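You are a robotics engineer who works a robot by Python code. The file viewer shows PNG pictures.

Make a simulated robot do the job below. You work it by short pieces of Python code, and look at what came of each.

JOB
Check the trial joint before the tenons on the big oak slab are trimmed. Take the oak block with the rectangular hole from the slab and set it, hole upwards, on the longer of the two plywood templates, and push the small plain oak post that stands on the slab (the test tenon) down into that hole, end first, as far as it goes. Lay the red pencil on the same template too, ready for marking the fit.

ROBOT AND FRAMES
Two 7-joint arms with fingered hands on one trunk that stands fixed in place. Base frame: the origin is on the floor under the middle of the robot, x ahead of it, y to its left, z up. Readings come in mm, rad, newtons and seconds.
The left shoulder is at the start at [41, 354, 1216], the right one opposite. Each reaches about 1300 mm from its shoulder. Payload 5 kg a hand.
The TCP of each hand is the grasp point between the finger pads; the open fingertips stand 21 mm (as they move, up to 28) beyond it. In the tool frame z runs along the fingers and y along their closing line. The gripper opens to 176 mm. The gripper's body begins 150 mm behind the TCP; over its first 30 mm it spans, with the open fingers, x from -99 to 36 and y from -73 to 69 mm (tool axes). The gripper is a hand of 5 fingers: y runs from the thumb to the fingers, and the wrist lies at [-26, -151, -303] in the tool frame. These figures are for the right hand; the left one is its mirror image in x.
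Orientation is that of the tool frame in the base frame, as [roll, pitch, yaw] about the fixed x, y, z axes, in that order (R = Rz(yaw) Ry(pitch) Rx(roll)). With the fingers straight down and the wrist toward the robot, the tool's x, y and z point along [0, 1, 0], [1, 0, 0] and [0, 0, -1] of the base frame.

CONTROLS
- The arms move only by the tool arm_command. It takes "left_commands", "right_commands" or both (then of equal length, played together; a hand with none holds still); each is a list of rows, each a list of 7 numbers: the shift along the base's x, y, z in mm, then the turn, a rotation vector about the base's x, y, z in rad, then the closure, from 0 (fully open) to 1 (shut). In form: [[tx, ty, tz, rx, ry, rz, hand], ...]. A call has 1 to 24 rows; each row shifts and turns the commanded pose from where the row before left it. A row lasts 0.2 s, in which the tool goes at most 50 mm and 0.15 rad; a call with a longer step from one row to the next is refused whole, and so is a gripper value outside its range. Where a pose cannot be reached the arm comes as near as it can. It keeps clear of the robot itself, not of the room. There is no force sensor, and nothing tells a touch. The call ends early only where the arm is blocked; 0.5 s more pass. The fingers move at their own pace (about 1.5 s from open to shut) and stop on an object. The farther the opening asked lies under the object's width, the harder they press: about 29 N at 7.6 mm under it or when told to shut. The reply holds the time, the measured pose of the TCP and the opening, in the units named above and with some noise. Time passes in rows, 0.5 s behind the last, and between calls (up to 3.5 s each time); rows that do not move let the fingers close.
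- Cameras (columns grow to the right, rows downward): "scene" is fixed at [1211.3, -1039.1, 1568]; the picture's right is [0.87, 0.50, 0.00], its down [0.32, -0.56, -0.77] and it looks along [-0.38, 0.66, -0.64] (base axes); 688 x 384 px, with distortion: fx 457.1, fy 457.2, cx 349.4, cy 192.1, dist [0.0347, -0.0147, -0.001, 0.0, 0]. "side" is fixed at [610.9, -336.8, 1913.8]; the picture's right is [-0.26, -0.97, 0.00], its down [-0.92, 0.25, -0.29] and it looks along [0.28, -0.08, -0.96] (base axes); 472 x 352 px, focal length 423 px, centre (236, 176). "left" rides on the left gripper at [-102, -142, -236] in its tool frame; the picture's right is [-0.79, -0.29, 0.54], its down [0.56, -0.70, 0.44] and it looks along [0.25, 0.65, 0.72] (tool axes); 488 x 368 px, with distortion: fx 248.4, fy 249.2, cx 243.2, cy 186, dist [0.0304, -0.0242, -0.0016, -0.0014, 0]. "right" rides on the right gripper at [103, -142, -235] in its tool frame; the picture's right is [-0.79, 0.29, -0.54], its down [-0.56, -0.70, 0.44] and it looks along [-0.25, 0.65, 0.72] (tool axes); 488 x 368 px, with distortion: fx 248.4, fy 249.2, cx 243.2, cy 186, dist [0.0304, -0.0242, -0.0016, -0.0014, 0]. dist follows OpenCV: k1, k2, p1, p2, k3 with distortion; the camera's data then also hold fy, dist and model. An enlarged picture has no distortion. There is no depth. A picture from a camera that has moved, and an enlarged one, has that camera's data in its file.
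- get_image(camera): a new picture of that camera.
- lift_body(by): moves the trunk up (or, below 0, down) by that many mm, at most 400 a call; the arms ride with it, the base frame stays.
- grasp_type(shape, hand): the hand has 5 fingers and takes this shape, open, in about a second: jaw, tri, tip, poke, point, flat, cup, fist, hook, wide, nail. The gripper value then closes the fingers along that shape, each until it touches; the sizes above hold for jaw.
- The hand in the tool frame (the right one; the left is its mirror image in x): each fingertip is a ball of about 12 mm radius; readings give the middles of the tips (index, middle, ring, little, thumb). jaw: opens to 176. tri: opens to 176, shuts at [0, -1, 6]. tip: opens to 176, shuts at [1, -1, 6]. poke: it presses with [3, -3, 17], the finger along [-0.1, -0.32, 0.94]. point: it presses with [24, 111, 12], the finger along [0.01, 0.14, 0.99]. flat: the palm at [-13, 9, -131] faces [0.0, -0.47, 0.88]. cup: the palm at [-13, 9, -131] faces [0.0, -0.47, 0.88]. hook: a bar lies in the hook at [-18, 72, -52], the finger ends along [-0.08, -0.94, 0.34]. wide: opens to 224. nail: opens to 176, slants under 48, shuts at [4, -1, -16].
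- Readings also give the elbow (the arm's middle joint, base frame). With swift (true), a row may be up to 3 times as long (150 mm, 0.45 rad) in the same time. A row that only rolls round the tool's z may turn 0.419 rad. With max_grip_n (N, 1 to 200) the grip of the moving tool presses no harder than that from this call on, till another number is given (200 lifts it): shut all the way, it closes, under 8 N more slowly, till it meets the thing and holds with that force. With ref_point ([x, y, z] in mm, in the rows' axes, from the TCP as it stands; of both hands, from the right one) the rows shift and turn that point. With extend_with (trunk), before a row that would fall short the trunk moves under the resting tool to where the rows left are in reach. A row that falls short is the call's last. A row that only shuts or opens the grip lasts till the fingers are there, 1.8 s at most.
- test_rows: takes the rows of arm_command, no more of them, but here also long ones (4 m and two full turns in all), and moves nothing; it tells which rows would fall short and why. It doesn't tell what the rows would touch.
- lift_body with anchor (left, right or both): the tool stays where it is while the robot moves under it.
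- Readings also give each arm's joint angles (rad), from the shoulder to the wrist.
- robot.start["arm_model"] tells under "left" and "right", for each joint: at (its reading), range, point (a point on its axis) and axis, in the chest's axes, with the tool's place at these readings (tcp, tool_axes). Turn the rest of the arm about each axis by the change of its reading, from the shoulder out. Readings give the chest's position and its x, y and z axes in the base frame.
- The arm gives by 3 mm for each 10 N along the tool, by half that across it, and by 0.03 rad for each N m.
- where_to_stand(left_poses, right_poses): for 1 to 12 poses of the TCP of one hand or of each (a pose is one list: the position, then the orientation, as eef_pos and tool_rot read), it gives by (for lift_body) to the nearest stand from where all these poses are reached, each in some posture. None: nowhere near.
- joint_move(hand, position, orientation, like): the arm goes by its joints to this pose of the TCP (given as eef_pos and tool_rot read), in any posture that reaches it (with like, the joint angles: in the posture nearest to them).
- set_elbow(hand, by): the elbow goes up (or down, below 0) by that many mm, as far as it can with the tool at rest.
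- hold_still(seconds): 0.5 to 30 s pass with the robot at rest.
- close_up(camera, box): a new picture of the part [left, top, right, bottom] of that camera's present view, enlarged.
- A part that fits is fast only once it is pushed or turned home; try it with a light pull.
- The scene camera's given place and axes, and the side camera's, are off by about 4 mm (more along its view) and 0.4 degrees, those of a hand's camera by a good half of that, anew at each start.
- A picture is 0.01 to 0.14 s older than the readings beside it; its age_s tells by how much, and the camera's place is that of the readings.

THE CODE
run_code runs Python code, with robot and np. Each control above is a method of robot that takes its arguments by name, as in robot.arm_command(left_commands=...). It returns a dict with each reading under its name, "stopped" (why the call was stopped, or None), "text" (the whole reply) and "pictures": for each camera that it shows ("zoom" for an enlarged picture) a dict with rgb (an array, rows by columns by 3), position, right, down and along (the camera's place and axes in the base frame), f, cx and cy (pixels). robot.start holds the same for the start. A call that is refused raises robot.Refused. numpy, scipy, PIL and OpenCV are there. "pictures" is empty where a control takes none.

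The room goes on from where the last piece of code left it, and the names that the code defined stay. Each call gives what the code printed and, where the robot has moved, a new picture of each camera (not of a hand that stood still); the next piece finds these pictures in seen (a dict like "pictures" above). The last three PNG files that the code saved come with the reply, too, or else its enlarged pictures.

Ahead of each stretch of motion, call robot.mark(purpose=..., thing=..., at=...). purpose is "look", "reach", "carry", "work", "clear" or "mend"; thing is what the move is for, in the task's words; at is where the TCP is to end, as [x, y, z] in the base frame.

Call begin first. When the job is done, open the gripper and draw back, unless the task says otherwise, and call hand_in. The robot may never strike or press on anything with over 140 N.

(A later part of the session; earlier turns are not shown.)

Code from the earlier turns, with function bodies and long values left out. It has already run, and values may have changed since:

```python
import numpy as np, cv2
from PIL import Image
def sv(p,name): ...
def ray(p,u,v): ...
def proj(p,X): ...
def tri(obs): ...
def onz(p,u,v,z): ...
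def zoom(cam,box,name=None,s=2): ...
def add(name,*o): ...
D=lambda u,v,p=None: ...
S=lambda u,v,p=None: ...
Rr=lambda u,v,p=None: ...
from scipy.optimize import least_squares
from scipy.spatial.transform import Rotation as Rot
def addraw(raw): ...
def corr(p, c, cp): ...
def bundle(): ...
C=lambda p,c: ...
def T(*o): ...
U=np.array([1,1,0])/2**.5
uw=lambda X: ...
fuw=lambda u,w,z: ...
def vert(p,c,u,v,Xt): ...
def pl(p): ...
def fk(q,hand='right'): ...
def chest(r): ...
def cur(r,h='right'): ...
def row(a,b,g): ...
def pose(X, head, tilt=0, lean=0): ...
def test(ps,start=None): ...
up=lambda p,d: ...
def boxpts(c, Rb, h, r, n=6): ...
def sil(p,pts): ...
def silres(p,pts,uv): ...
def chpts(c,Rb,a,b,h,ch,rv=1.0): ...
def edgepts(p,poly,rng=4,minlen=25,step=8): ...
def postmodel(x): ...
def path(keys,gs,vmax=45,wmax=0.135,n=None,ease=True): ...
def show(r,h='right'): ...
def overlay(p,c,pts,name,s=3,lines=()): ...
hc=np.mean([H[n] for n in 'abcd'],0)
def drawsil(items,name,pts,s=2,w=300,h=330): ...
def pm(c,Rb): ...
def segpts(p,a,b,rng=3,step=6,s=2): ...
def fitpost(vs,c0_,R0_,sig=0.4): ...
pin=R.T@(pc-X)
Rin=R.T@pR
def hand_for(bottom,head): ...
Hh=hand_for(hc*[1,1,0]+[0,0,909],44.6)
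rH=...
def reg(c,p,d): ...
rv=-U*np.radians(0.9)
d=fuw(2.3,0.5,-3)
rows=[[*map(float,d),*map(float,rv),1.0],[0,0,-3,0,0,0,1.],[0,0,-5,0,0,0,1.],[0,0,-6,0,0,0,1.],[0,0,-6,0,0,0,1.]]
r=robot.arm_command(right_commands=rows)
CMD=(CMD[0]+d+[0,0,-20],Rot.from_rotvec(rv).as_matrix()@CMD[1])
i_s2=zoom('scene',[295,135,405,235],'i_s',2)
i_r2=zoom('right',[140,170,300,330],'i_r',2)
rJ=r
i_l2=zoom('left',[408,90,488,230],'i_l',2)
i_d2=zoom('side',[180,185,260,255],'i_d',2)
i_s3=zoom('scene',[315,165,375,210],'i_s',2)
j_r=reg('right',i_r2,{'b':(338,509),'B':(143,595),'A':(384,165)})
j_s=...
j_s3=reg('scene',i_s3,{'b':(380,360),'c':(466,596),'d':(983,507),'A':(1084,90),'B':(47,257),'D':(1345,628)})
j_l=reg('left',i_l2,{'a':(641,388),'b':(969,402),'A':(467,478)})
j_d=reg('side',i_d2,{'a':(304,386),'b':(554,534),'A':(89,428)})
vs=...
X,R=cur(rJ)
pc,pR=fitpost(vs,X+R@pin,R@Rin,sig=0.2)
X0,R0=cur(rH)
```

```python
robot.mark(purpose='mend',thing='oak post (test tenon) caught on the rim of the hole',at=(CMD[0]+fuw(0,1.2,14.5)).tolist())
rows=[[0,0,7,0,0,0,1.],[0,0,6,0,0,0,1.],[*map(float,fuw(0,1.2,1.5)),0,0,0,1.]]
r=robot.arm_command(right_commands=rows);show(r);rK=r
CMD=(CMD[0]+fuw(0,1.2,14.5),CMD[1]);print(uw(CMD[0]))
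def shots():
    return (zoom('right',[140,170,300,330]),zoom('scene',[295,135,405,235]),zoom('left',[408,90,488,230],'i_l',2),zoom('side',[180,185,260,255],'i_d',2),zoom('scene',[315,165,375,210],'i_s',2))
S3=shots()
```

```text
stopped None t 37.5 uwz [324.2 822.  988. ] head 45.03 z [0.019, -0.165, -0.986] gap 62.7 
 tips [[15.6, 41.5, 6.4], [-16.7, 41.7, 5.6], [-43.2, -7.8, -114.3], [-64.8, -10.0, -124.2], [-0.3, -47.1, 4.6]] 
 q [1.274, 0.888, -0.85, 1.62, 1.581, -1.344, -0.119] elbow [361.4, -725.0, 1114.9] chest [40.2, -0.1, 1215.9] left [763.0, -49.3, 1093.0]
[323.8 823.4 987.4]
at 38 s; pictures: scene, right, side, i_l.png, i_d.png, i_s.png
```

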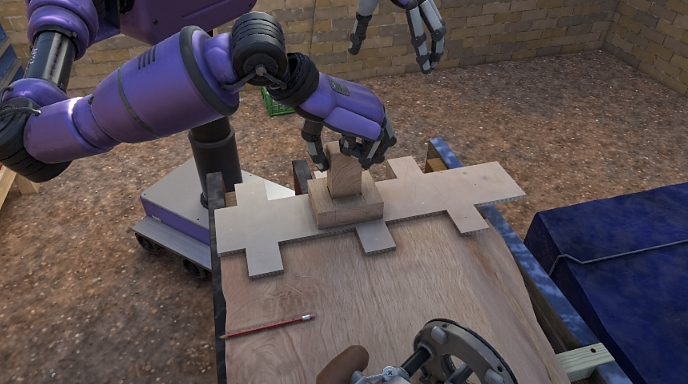

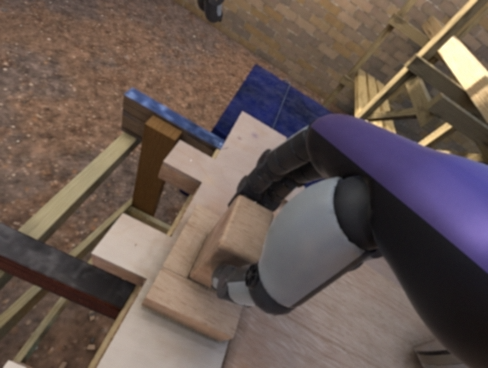

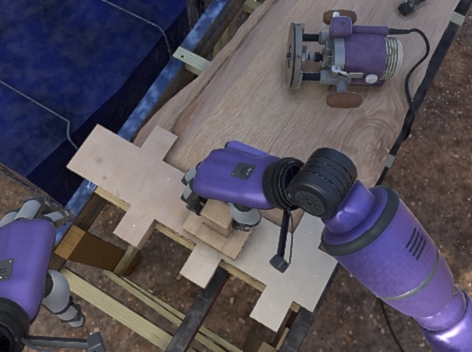

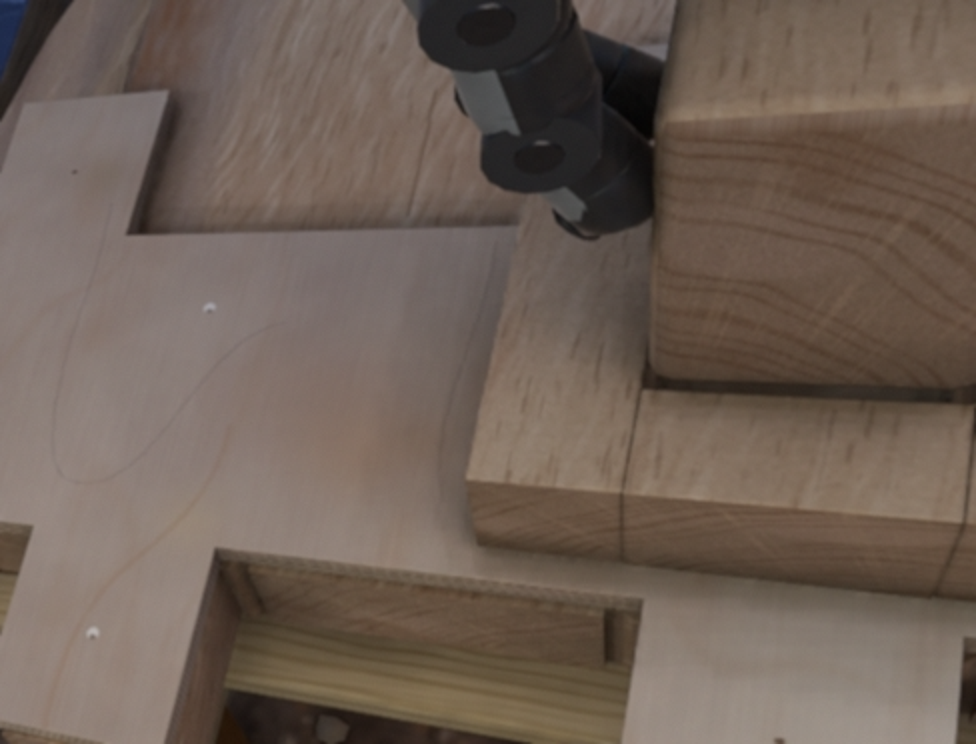

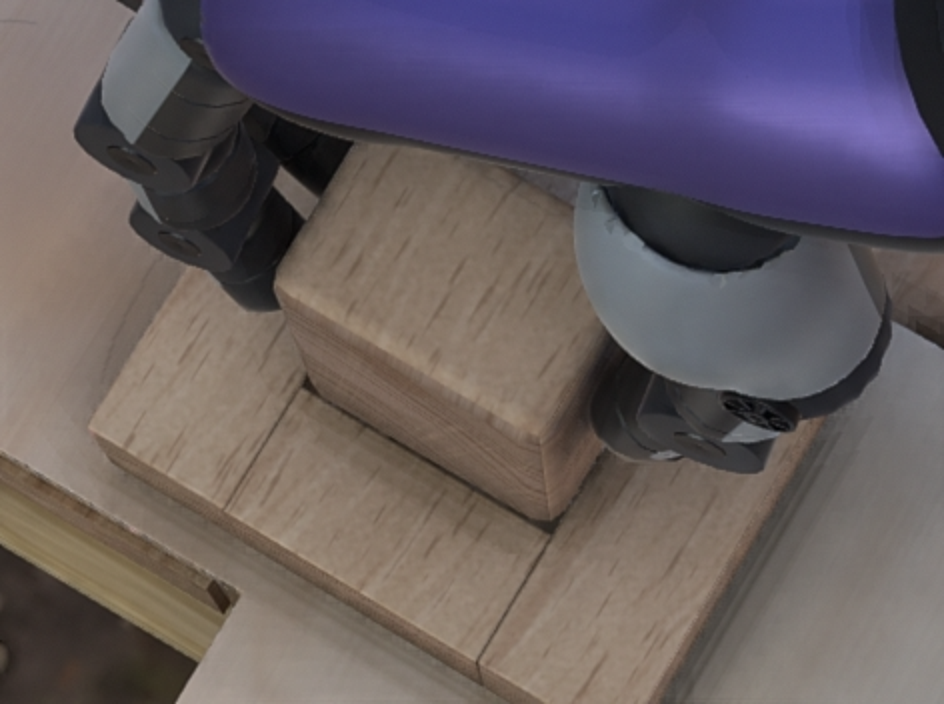

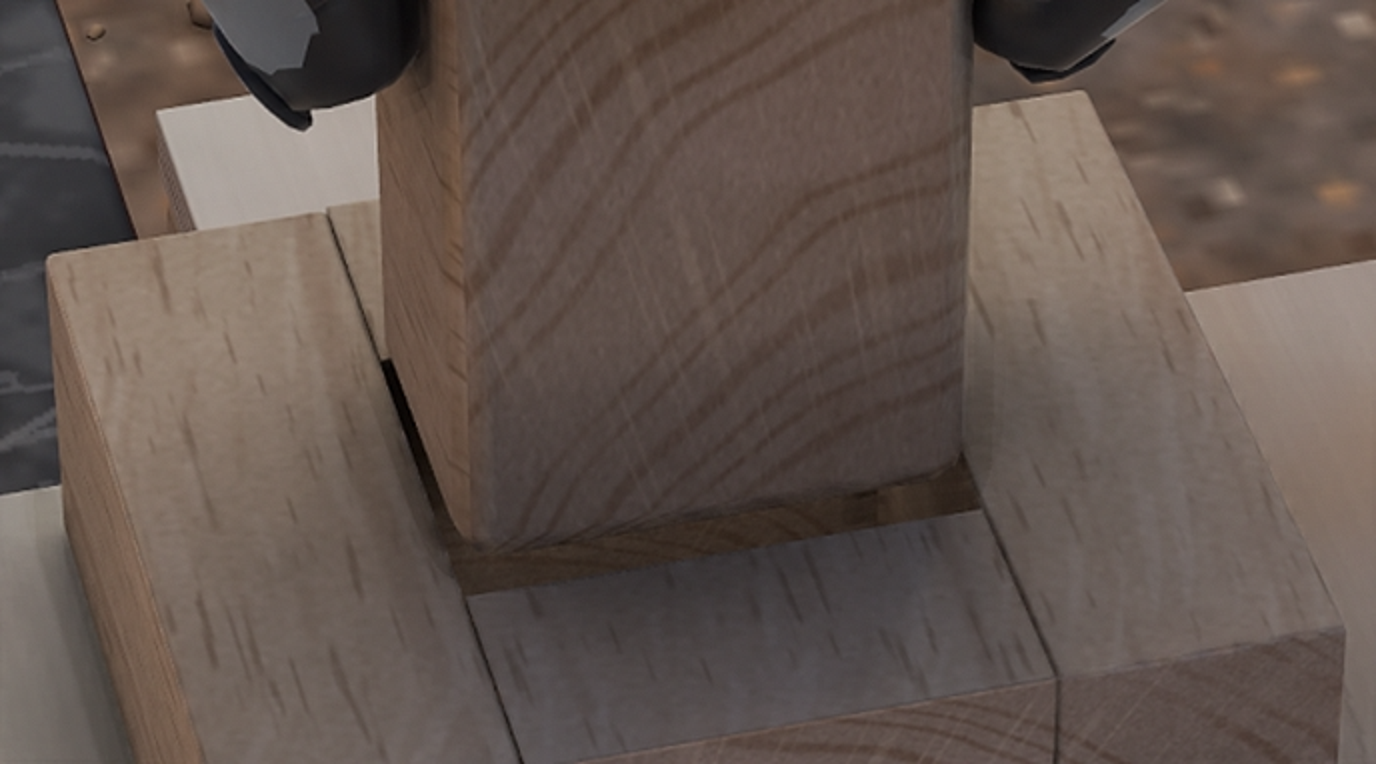

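```python
a_r,a_s,a_l,a_d,a_s3=S3
j_s=reg('scene',a_s,{'b':(513,391),'c':(549,495),'d':(783,456),'A':(828,269),'B':(361,343),'C':(443,600),'D':(945,511)})
j_s3=reg('scene',a_s3,{'b':(380,360),'c':(466,596),'d':(983,507),'A':(1084,90),'B':(47,257),'D':(1345,628)})
j_l=reg('left',a_l,{'a':(643,389),'b':(972,405),'A':(467,480)})
j_d=reg('side',a_d,{'a':(304,386),'b':(554,534),'A':(89,428)})
vs=[('scene',j_s,[((503,100),(505,160)),((511,290),(515,380)),((775,420),(777,280)),((535,54),(595,44))]),
('left',j_l,[((675,15),(662,105)),((653,240),(650,355)),((680,378),(940,387))]),
('side',j_d,[((284,315),(305,368)),((335,400),(532,514)),((562,508),(598,452)),((288,252),(348,150))]),
('scene',j_s3,[((377,110),(384,330)),((398,380),(450,515)),((530,546),(930,472)),((963,430),(972,120))])]
X,R=cur(rK)
for DIM in [(47.6,66.8,120.5,5),(48,68,120,5),(48,68,120,4),(47,67,120,4)]:
    print(DIM);pc,pR=fitpost(vs,fuw(320.3,820.5,963),Rot.from_euler('z',134.8,degrees=True).as_matrix(),sig=0.1)
DIM=(48,68,120,5);pc,pR=fitpost(vs,pc,pR,sig=0.1)
drawsil([(c,p) for c,p,_ in vs[1:]],'o2',pm(pc,pR),w=330,h=400)
```

```text
scene [[0.7, 0.1], [-0.2, -0.8], [0.9, -0.6], [0.4, 0.3], [-0.5, 0.1], [1.0, 1.5], [0.4, 1.1]]
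scene [[-0.6, -0.0], [0.4, 0.3], [1.4, -0.3], [0.9, 0.8], [-0.9, 1.6], [1.4, 2.7]]
left [[0.1, 0.9], [-1.4, 1.4], [-0.1, 2.1]]
side [[0.8, -0.6], [0.9, -0.7], [0.3, 1.0]]
(47.6, 66.8, 120.5, 5)
centre [320.8 820.5 963.4] bottom [319.7 820.  903.1] axis uw deg [1.04, 0.43] long-side head -134.16 shifts [-0.1  0.  -0.1 -0.5 -0.2  0.1 -0.1  0. ] med 1.12 [27, 37, 34, 76]
(48, 68, 120, 5)
centre [320.4 820.6 963.7] bottom [319.7 820.1 903.7] axis uw deg [0.64, 0.48] long-side head -135.83 shifts [-0.   0.  -0.  -0.4 -0.3  0.  -0.   0. ] med 0.83 [27, 37, 34, 76]
(48, 68, 120, 4)
centre [320.3 820.7 964.2] bottom [319.8 820.1 904.2] axis uw deg [0.52, 0.61] long-side head -135.8 shifts [-0.   0.  -0.  -0.5 -0.2  0.  -0.   0. ] med 0.76 [27, 37, 34, 76]
(47, 67, 120, 4)
centre [320.8 820.4 963.3] bottom [319.8 819.9 903.3] axis uw deg [0.9, 0.5] long-side head -134.16 shifts [-0.1  0.  -0.1 -0.7 -0.2  0.1 -0.1  0. ] med 1.0 [27, 37, 34, 76]
centre [320.4 820.6 963.7] bottom [319.7 820.1 903.7] axis uw deg [0.64, 0.48] long-side head -135.83 shifts [-0.   0.  -0.  -0.4 -0.3  0.  -0.   0. ] med 0.83 [27, 37, 34, 76]
at 38 s; pictures: o2.png
```

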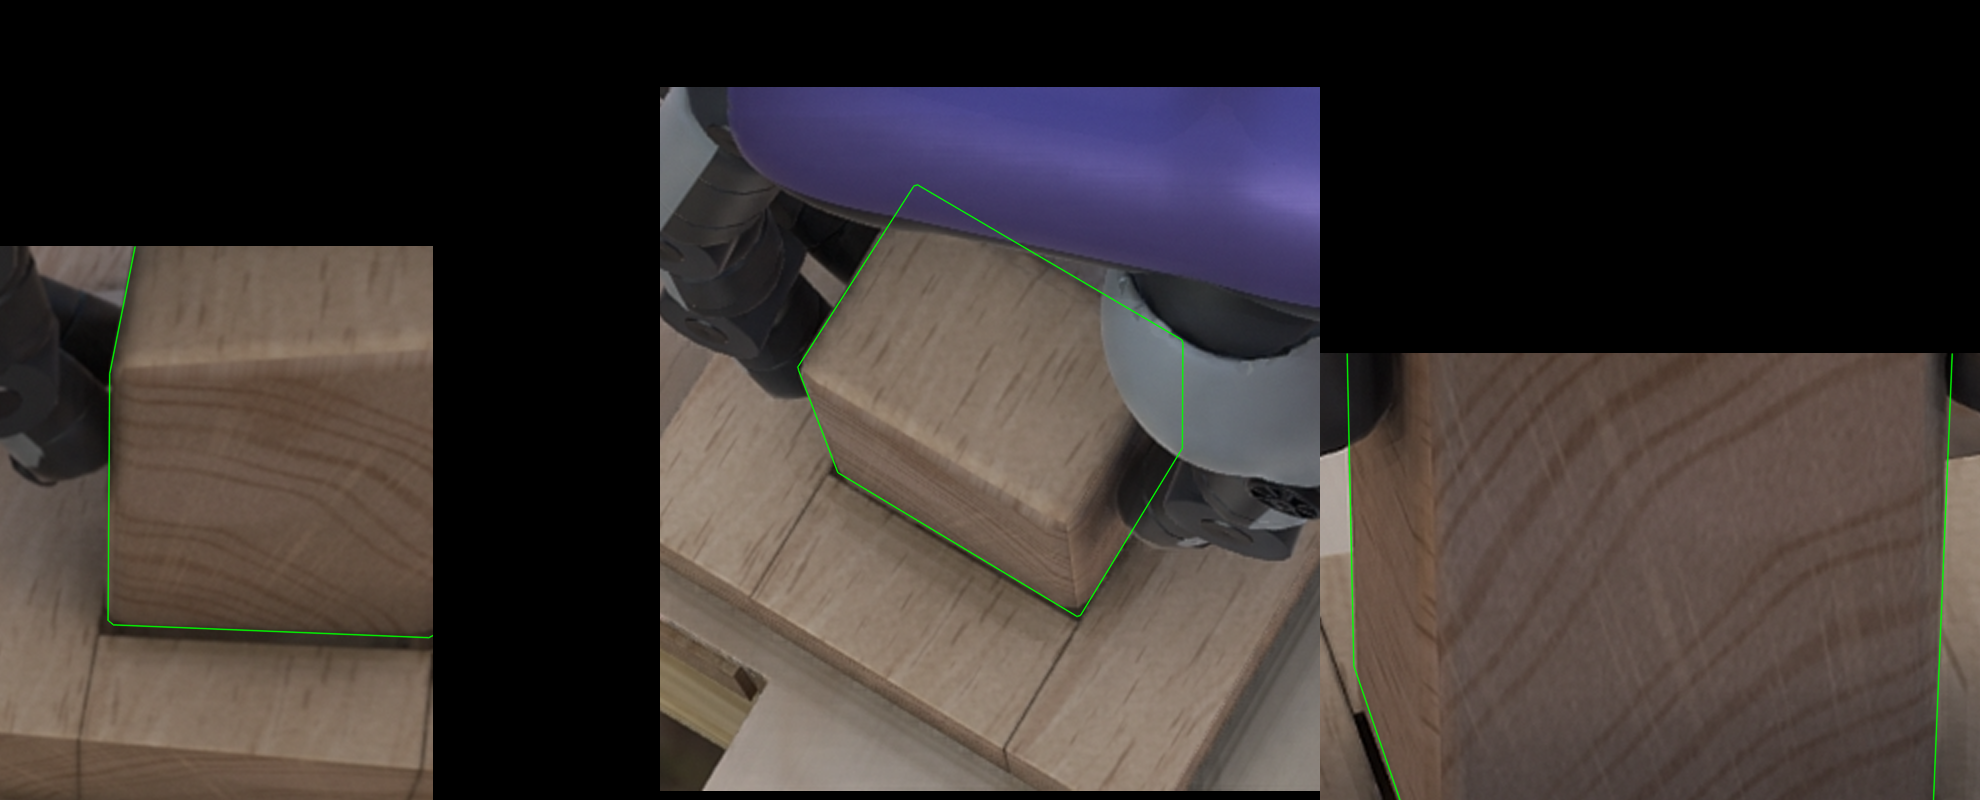

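```python
robot.mark(purpose='work',thing='push the oak post (test tenon) down into the hole',at=(CMD[0]+fuw(.9,1.6,-53)).tolist())
rows=[[*map(float,fuw(0.9,1.6,-0.7)),0,0,0,1.],[0,0,-1,0,0,0,1.],[0,0,-2,0,0,0,1.],[0,0,-2.8,0,0,0,1.]]
r=robot.arm_command(right_commands=rows);show(r);rM=r
CMD=(CMD[0]+fuw(0.9,1.6,-6.5),CMD[1]);print(uw(CMD[0]))
S4=shots()
```

```text
stopped None t 38.7 uwz [324.9 823.7 984.2] head 45.03 z [0.019, -0.165, -0.986] gap 62.9 
 tips [[15.6, 41.5, 6.4], [-16.7, 41.7, 5.6], [-43.2, -7.8, -114.3], [-64.8, -10.0, -124.2], [0.5, -47.8, 4.5]] 
 q [1.271, 0.883, -0.85, 1.609, 1.58, -1.342, -0.127] elbow [364.0, -723.5, 1108.1] chest [39.7, 0.1, 1216.1] left [762.7, -49.2, 1092.9]
[324.7 825.  980.9]
at 39 s; pictures: scene, side, i_l.png, i_d.png, i_s.png
```

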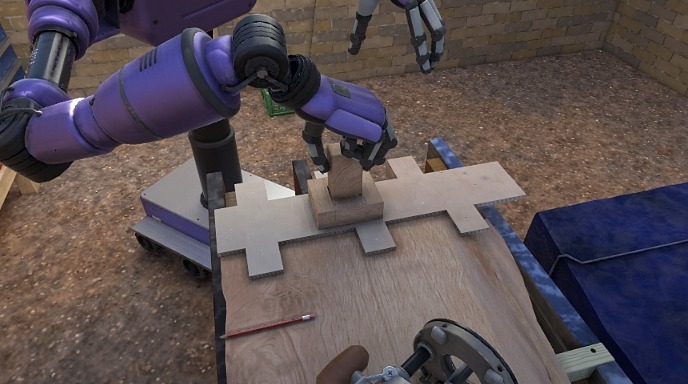

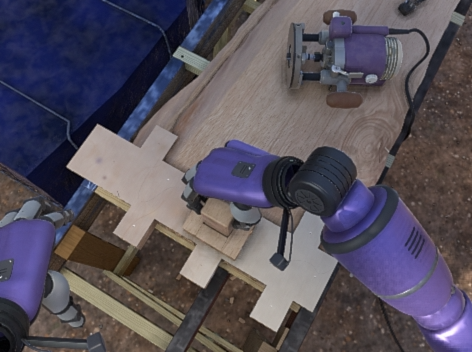

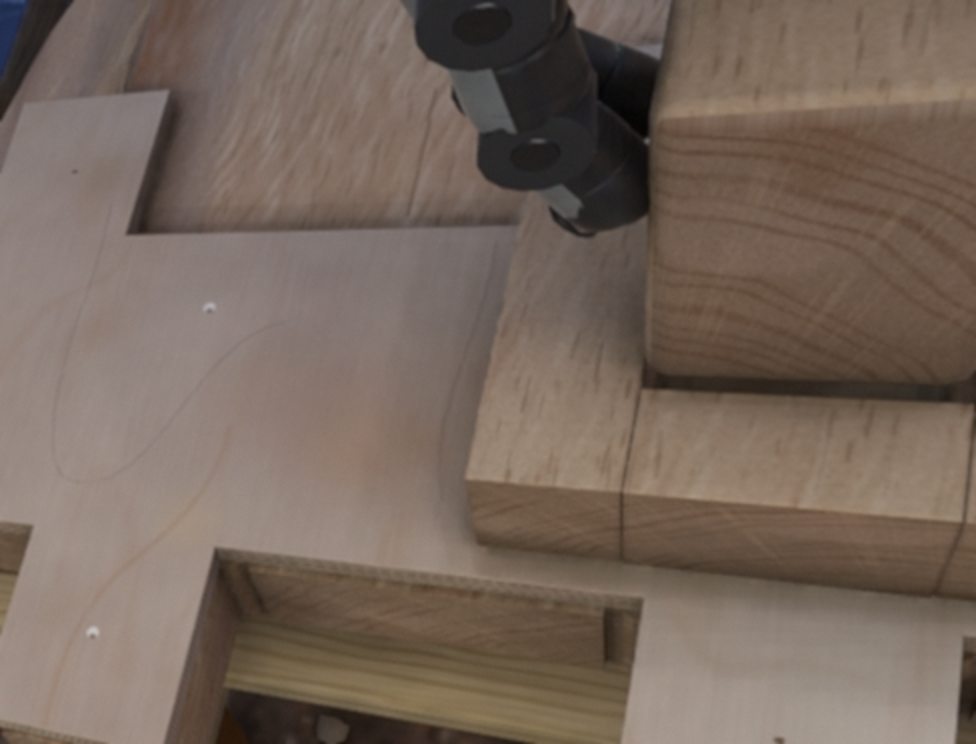

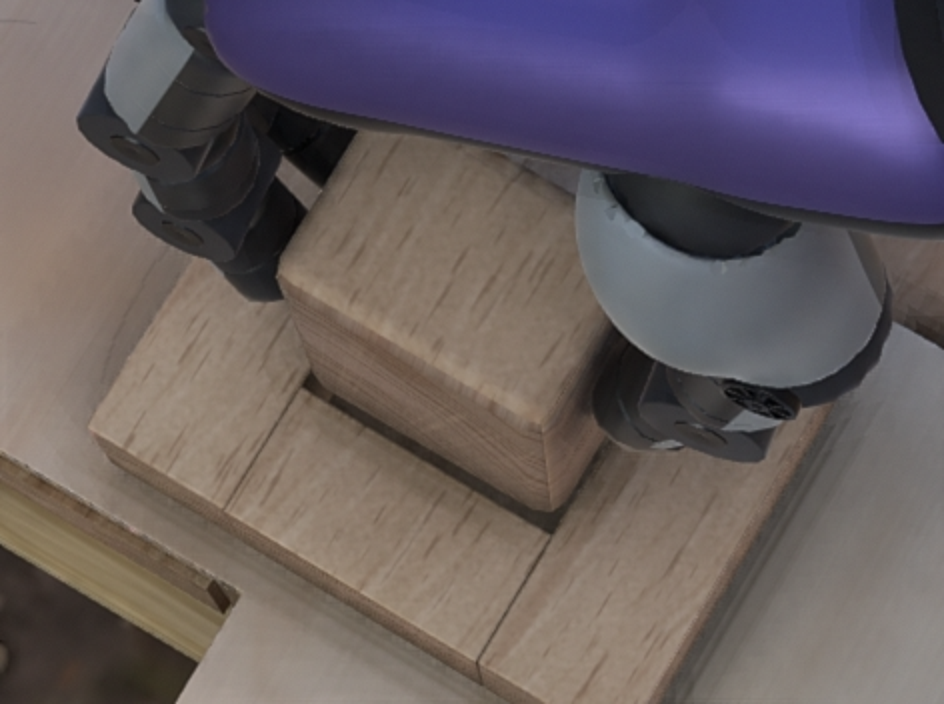

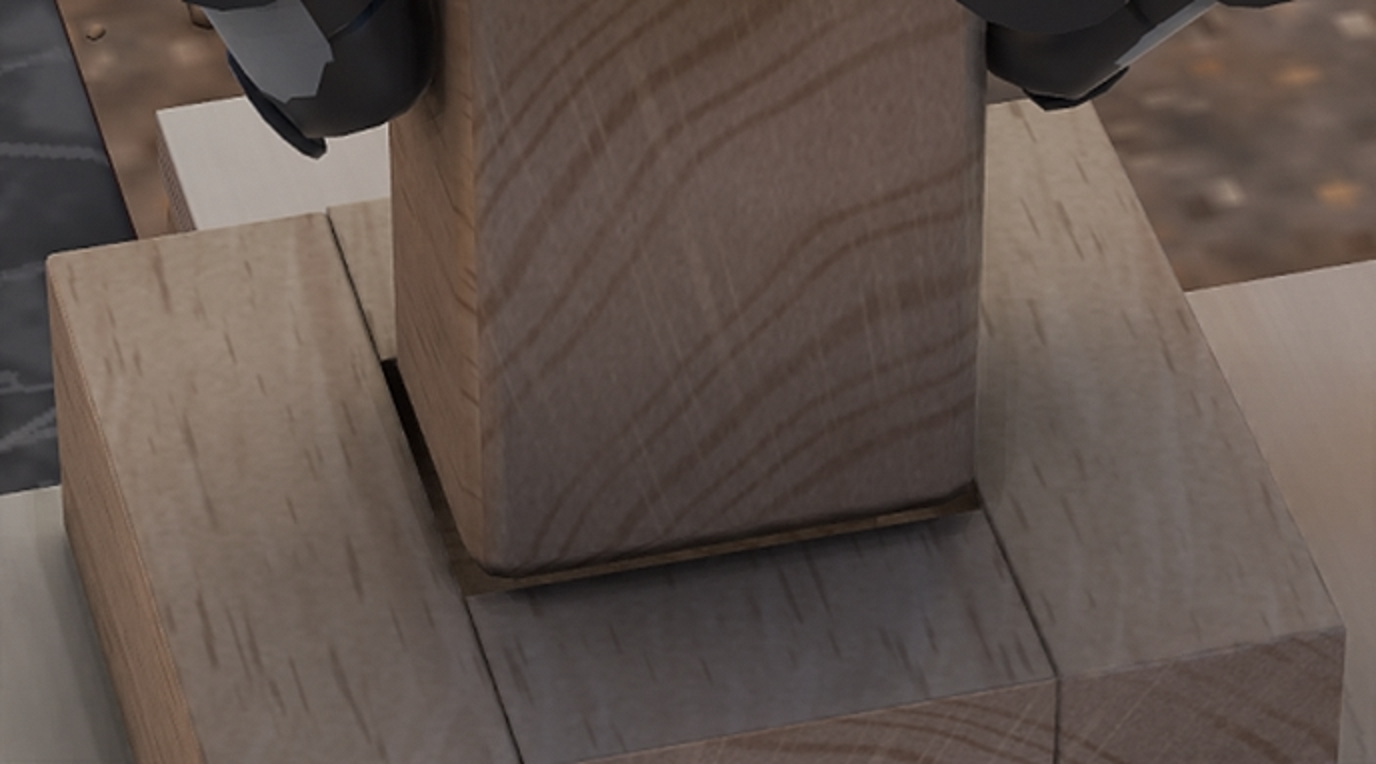

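```python
def avgzoom(cam,box,n=3):
    ps=[robot.close_up(camera=cam,box=box)['pictures']['zoom'] for _ in range(n)]
    p=dict(ps[0]);p['rgb']=np.mean([q['rgb'] for q in ps],0).round().astype(np.uint8);return p
zd=avgzoom('side',[195,190,255,245]);zs=avgzoom('scene',[315,165,375,210]);zl=avgzoom('left',[440,115,488,185])
def enh(p,name,s=3,g=0.6):
    im=p['rgb'].astype(float);im=(np.clip(im/np.percentile(im,99),0,1)**g*255).astype(np.uint8)
    Image.fromarray(cv2.resize(im,None,fx=s,fy=s,interpolation=cv2.INTER_CUBIC)).save(name+'.png')
enh(zd,'e_d');enh(zs,'e_s',2);enh(zl,'e_l')
print(zd['f'],zs['f'],zl['f'])
```

```text
2707.6 3884.2 1329.6
at 39 s; pictures: e_d.png, e_s.png, e_l.png
```

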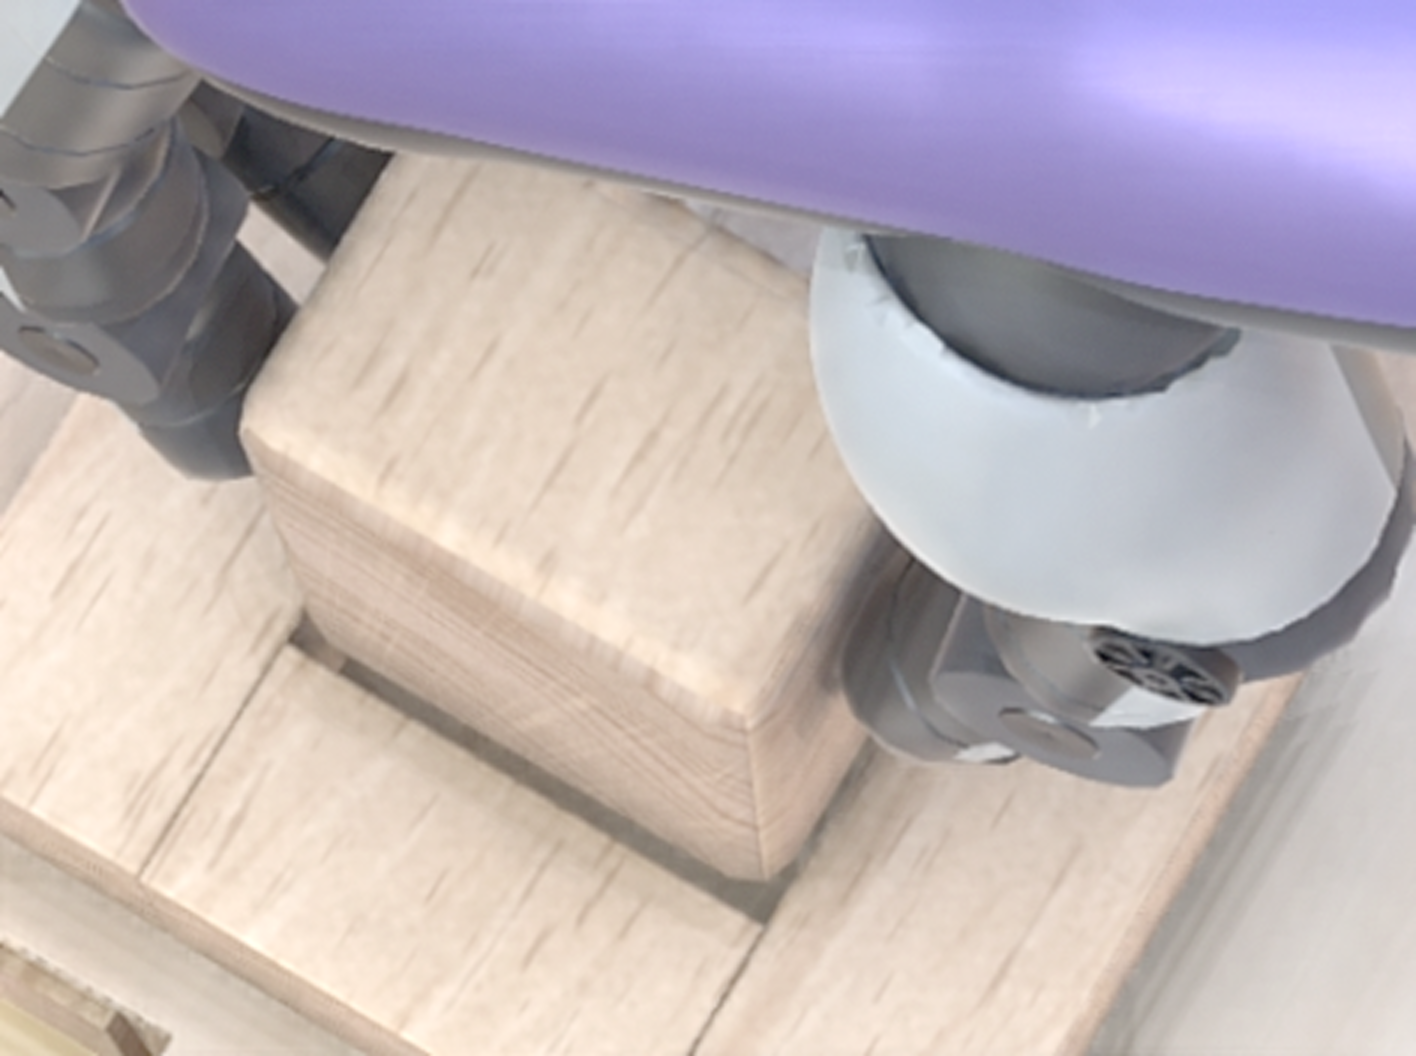

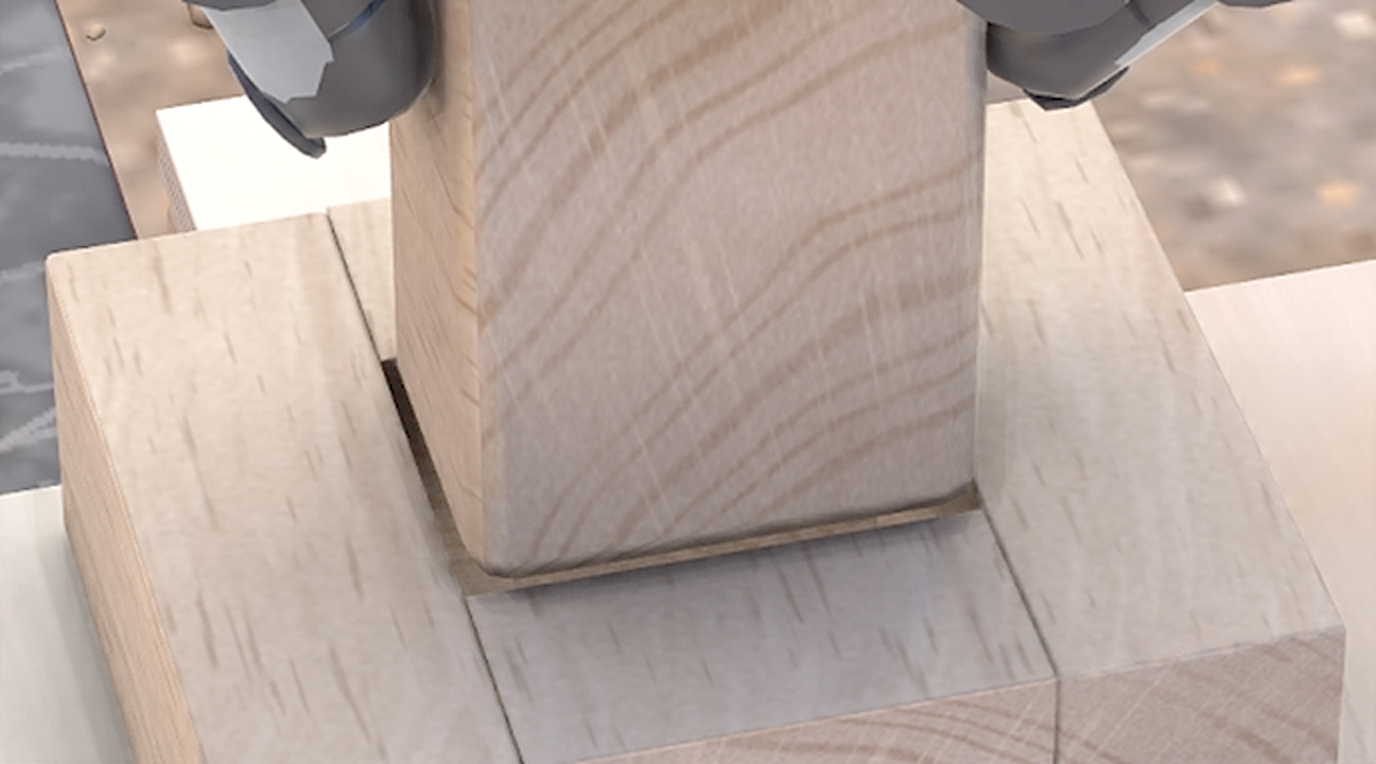

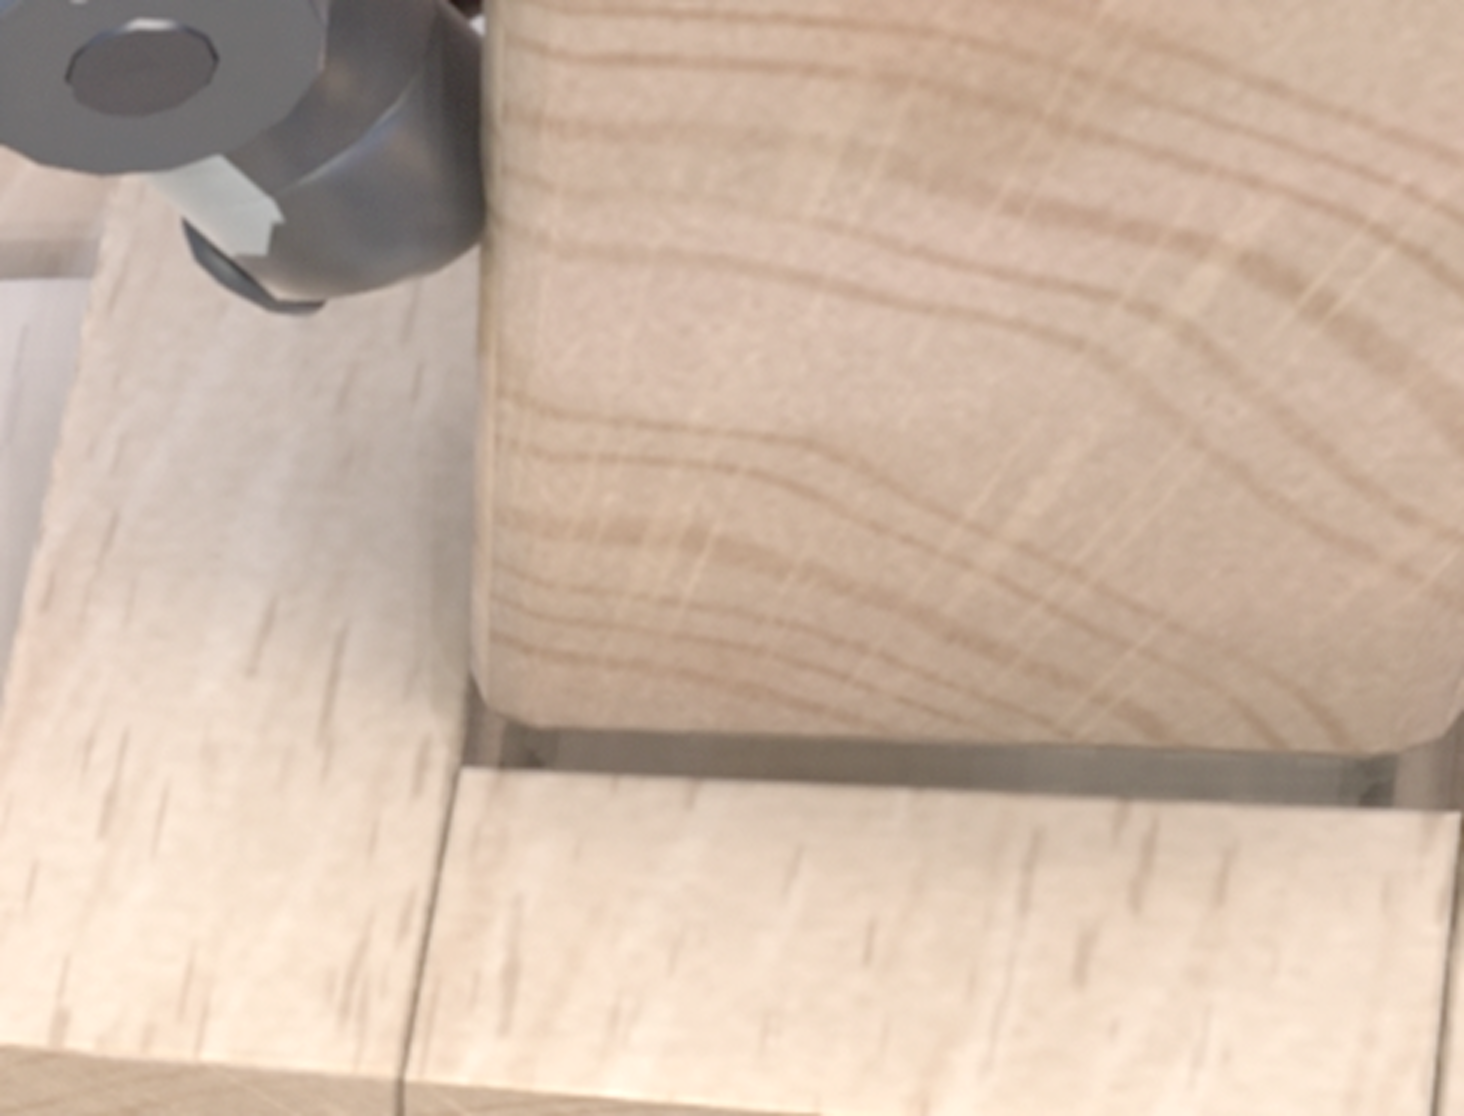

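```python
def lineres(q,A,B,e):
    a,b=proj(q,np.array([A,B]));t=(b-a)/np.linalg.norm(b-a);return (e-a)@np.array([t[1],-t[0]])
def sp_(p,s,*segs,rng=2.5): return np.array(sum([segpts(p,a,b,rng=rng,step=5,s=s) for a,b in segs],[]))
def holeM(y):
    Rh=Rot.from_euler('z',44.6+y[2],degrees=True).as_matrix();c=hc+fuw(y[0],y[1],y[3])
    return {n:c+Rh@np.array([sx*35,sy*25,0]) for n,(sx,sy) in {'a':(1,1),'b':(-1,1),'c':(-1,-1),'d':(1,-1)}.items()}
def joint(V,c0_,R0_,dims=None,verbose=True):
    qs=[C(p,c) for c,p,_,_ in V];k=[q['f']/np.linalg.norm(q['position']-c0_) for q in qs];n=len(V)
    def f(y):
        Hm=holeM([0,0,y[0],0]);d=dims or y[7:10]
        pts=boxpts(c0_+y[1:4],Rot.from_rotvec(y[4:7]*.01).as_matrix()@R0_,[d[0]/2,d[1]/2,60],d[2],5);o=[]
        for i,(q,(c,p,he,pe)) in enumerate(zip(qs,V)):
            sh=y[10+2*i:12+2*i]*k[i]
            for nm,e in he.items(): o.append(lineres(q,Hm[nm[0]],Hm[nm[1]],e-sh)/k[i]/.15)
            o.append(silres(q,pts,pe-sh)/k[i]/.15)
        return np.concatenate(o+[y[10:]/1.0,(y[7:10]-[48,68,4])/1.0])
    s=least_squares(f,np.r_[np.zeros(7),48,68,4,np.zeros(2*n)],loss='soft_l1');y=s.x
    c=c0_+y[1:4];R=Rot.from_rotvec(y[4:7]*.01).as_matrix()@R0_
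    print('foot-hole',np.round(uw(c-R[:,2]*60-hc),2).tolist(),'tilt',np.degrees(uw(R[:,2])[:2]).round(2).tolist(),'post head',(np.degrees(np.arctan2(R[1,1],R[0,1]))+180).round(2),'hole head',round(44.6+y[0],2),'dims',np.round(dims or y[7:10],2).tolist(),'sh',y[10:],'med mm',(np.median(abs(s.fun))*.15).round(3))
    return c,R,y
V=[('side',zd,{'ab':sp_(zd,3,((345,675),(745,912))),'bc':sp_(zd,3,((775,908),(810,850)))},sp_(zd,3,((350,658),(710,866)),((790,861),(855,757)),((262,385),(290,330)),((335,250),(385,165)),((268,510),(298,590)))),
('scene',zs,{'cd':sp_(zs,2,((480,594),(960,511))),'bc':sp_(zs,2,((385,372),(425,485)))},sp_(zs,2,((390,130),(397,340)),((405,385),(455,525)),((550,572),(930,501)),((976,460),(986,120)))),
('left',zl,{'ab':sp_(zl,3,((480,769),(1440,812))),'ad':sp_(zl,3,((463,750),(468,700)))},sp_(zl,3,((560,728),(1350,753)),((485,60),(484,210)),((473,560),(471,660))))]
for d in [None,(48,68,4),(49,69,5),(48,68,3)]:
    pc,pR,y=joint(V,fuw(321.5,822.5,960.6),Rot.from_euler('z',134.8,degrees=True).as_matrix(),d)
pc,pR,y=joint(V,fuw(321.5,822.5,960.6),Rot.from_euler('z',134.8,degrees=True).as_matrix())
ims=[]
for i,(c,p,he,pe) in enumerate(V):
    q=C(p,c);sh=y[10+2*i:12+2*i]*q['f']/np.linalg.norm(q['position']-pc)
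    im=p['rgb'].astype(float);im=(np.clip(im/np.percentile(im,99),0,1)**.6*255).astype(np.uint8);im=cv2.resize(im,None,fx=2,fy=2,interpolation=cv2.INTER_CUBIC)
    for pol,col in [(sil(q,boxpts(pc,pR,[y[7]/2,y[8]/2,60],y[9],5))[0],(0,160,0)),(proj(q,np.array(list(holeM([0,0,y[0],0]).values()))),(0,0,255))]:
        cv2.polylines(im,[np.round(((pol+sh)*2-.5)*16).astype(np.int32)],True,col,1,cv2.LINE_AA,4)
    for e in [pe]+list(he.values()):
        for k_ in e: cv2.circle(im,tuple(np.round(k_*2-.5).astype(int)),1,(255,0,0),-1)
    Image.fromarray(im).save(f'f{i}.png')
```

```text
foot-hole [0.22, 2.52, 1.68] tilt [0.32, 0.16] post head 44.98 hole head 44.47 dims [50.32, 68.63, 4.61] sh [-0.2  0.3 -0.3  0.4 -1.   1. ] med mm 0.059
foot-hole [0.32, 1.4, 0.88] tilt [0.52, 2.21] post head 45.34 hole head 44.47 dims [48, 68, 4] sh [-0.1  0.4 -0.3  0.4 -1.4  1. ] med mm 0.093
foot-hole [0.41, 1.93, 0.81] tilt [0.24, 0.89] post head 45.12 hole head 44.47 dims [49, 69, 5] sh [-0.2  0.3 -0.3  0.4 -0.9  1. ] med mm 0.082
foot-hole [0.34, 1.66, 1.5] tilt [0.38, 1.62] post head 45.22 hole head 44.47 dims [48, 68, 3] sh [-0.1  0.5 -0.3  0.4 -1.4  1. ] med mm 0.092
foot-hole [0.22, 2.52, 1.68] tilt [0.32, 0.16] post head 44.98 hole head 44.47 dims [50.32, 68.63, 4.61] sh [-0.2  0.3 -0.3  0.4 -1.   1. ] med mm 0.059
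at 39 s; pictures: f0.png, f1.png, f2.png
```

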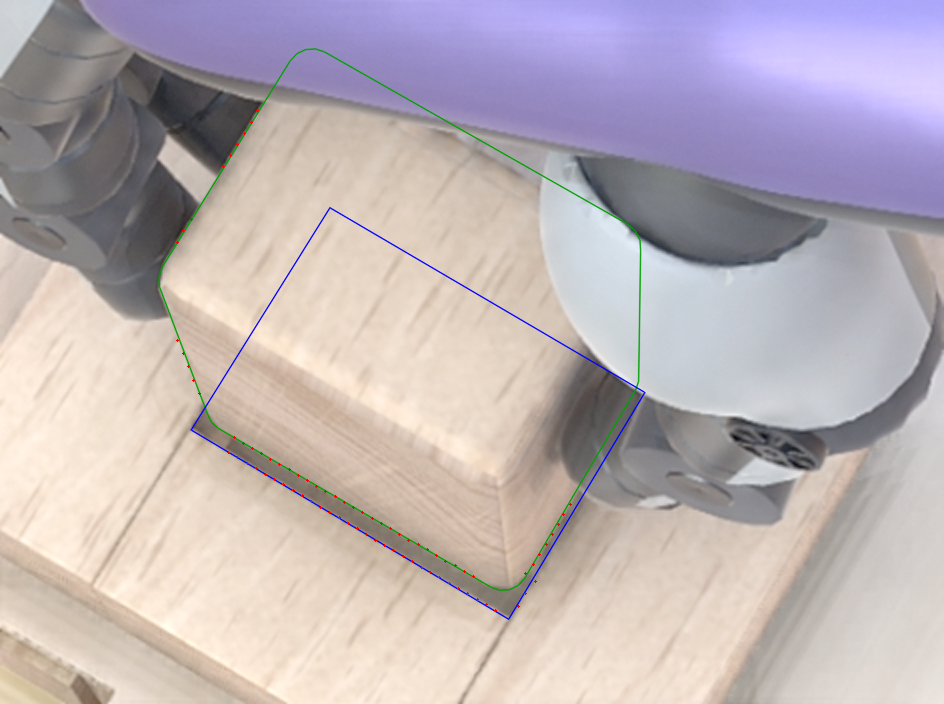

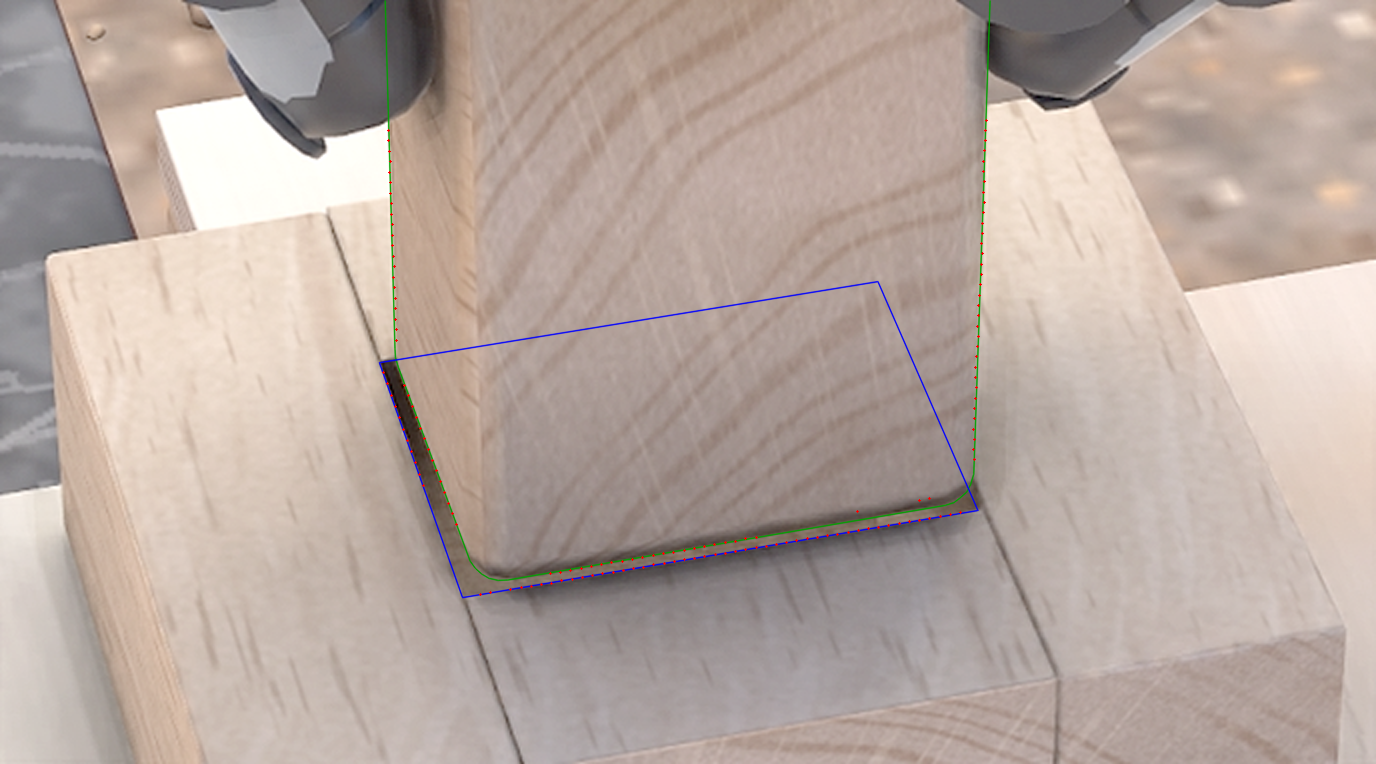

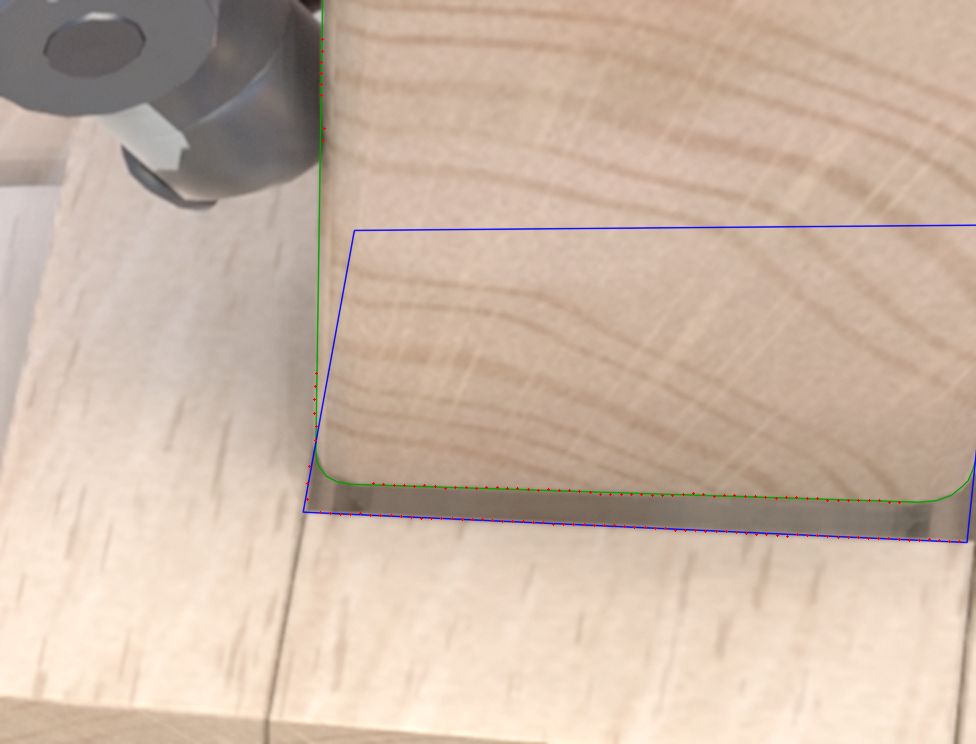

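```python
rz=-np.radians(0.6)
rows=[[*map(float,fuw(-0.3,-0.6,0.8)),0,0,float(rz),1.],[*map(float,fuw(0,-0.7,0)),0,0,0,1.],[*map(float,fuw(0,-0.7,0)),0,0,0,1.],[*map(float,fuw(0,-0.6,0)),0,0,0,1.],[0,0,-1.5,0,0,0,1.]]
r=robot.arm_command(right_commands=rows);show(r);rN=r
CMD=(CMD[0]+fuw(-.3,-2.6,-.7),Rot.from_euler('z',rz).as_matrix()@CMD[1]);print(uw(CMD[0]))
def shots2():
    zd=avgzoom('side',[195,190,255,245],2);zs=avgzoom('scene',[315,165,375,210],2);zl=avgzoom('left',[440,115,488,185],2)
    enh(zd,'e_d');enh(zs,'e_s',2);enh(zl,'e_l');return zd,zs,zl
zd,zs,zl=shots2()
```

```text
stopped None t 39.8 uwz [325.  823.1 986.1] head 44.55 z [0.023, -0.16, -0.987] gap 62.9 
 tips [[15.6, 41.5, 6.4], [-16.7, 41.7, 5.6], [-43.2, -7.8, -114.3], [-64.8, -10.0, -124.2], [0.5, -47.8, 4.5]] 
 q [1.265, 0.89, -0.848, 1.625, 1.573, -1.333, -0.112] elbow [362.6, -726.6, 1109.1] chest [39.7, -0.1, 1216.0] left [762.7, -49.3, 1093.1]
[324.4 822.4 980.2]
at 40 s; pictures: scene, side, e_d.png, e_s.png, e_l.png
```

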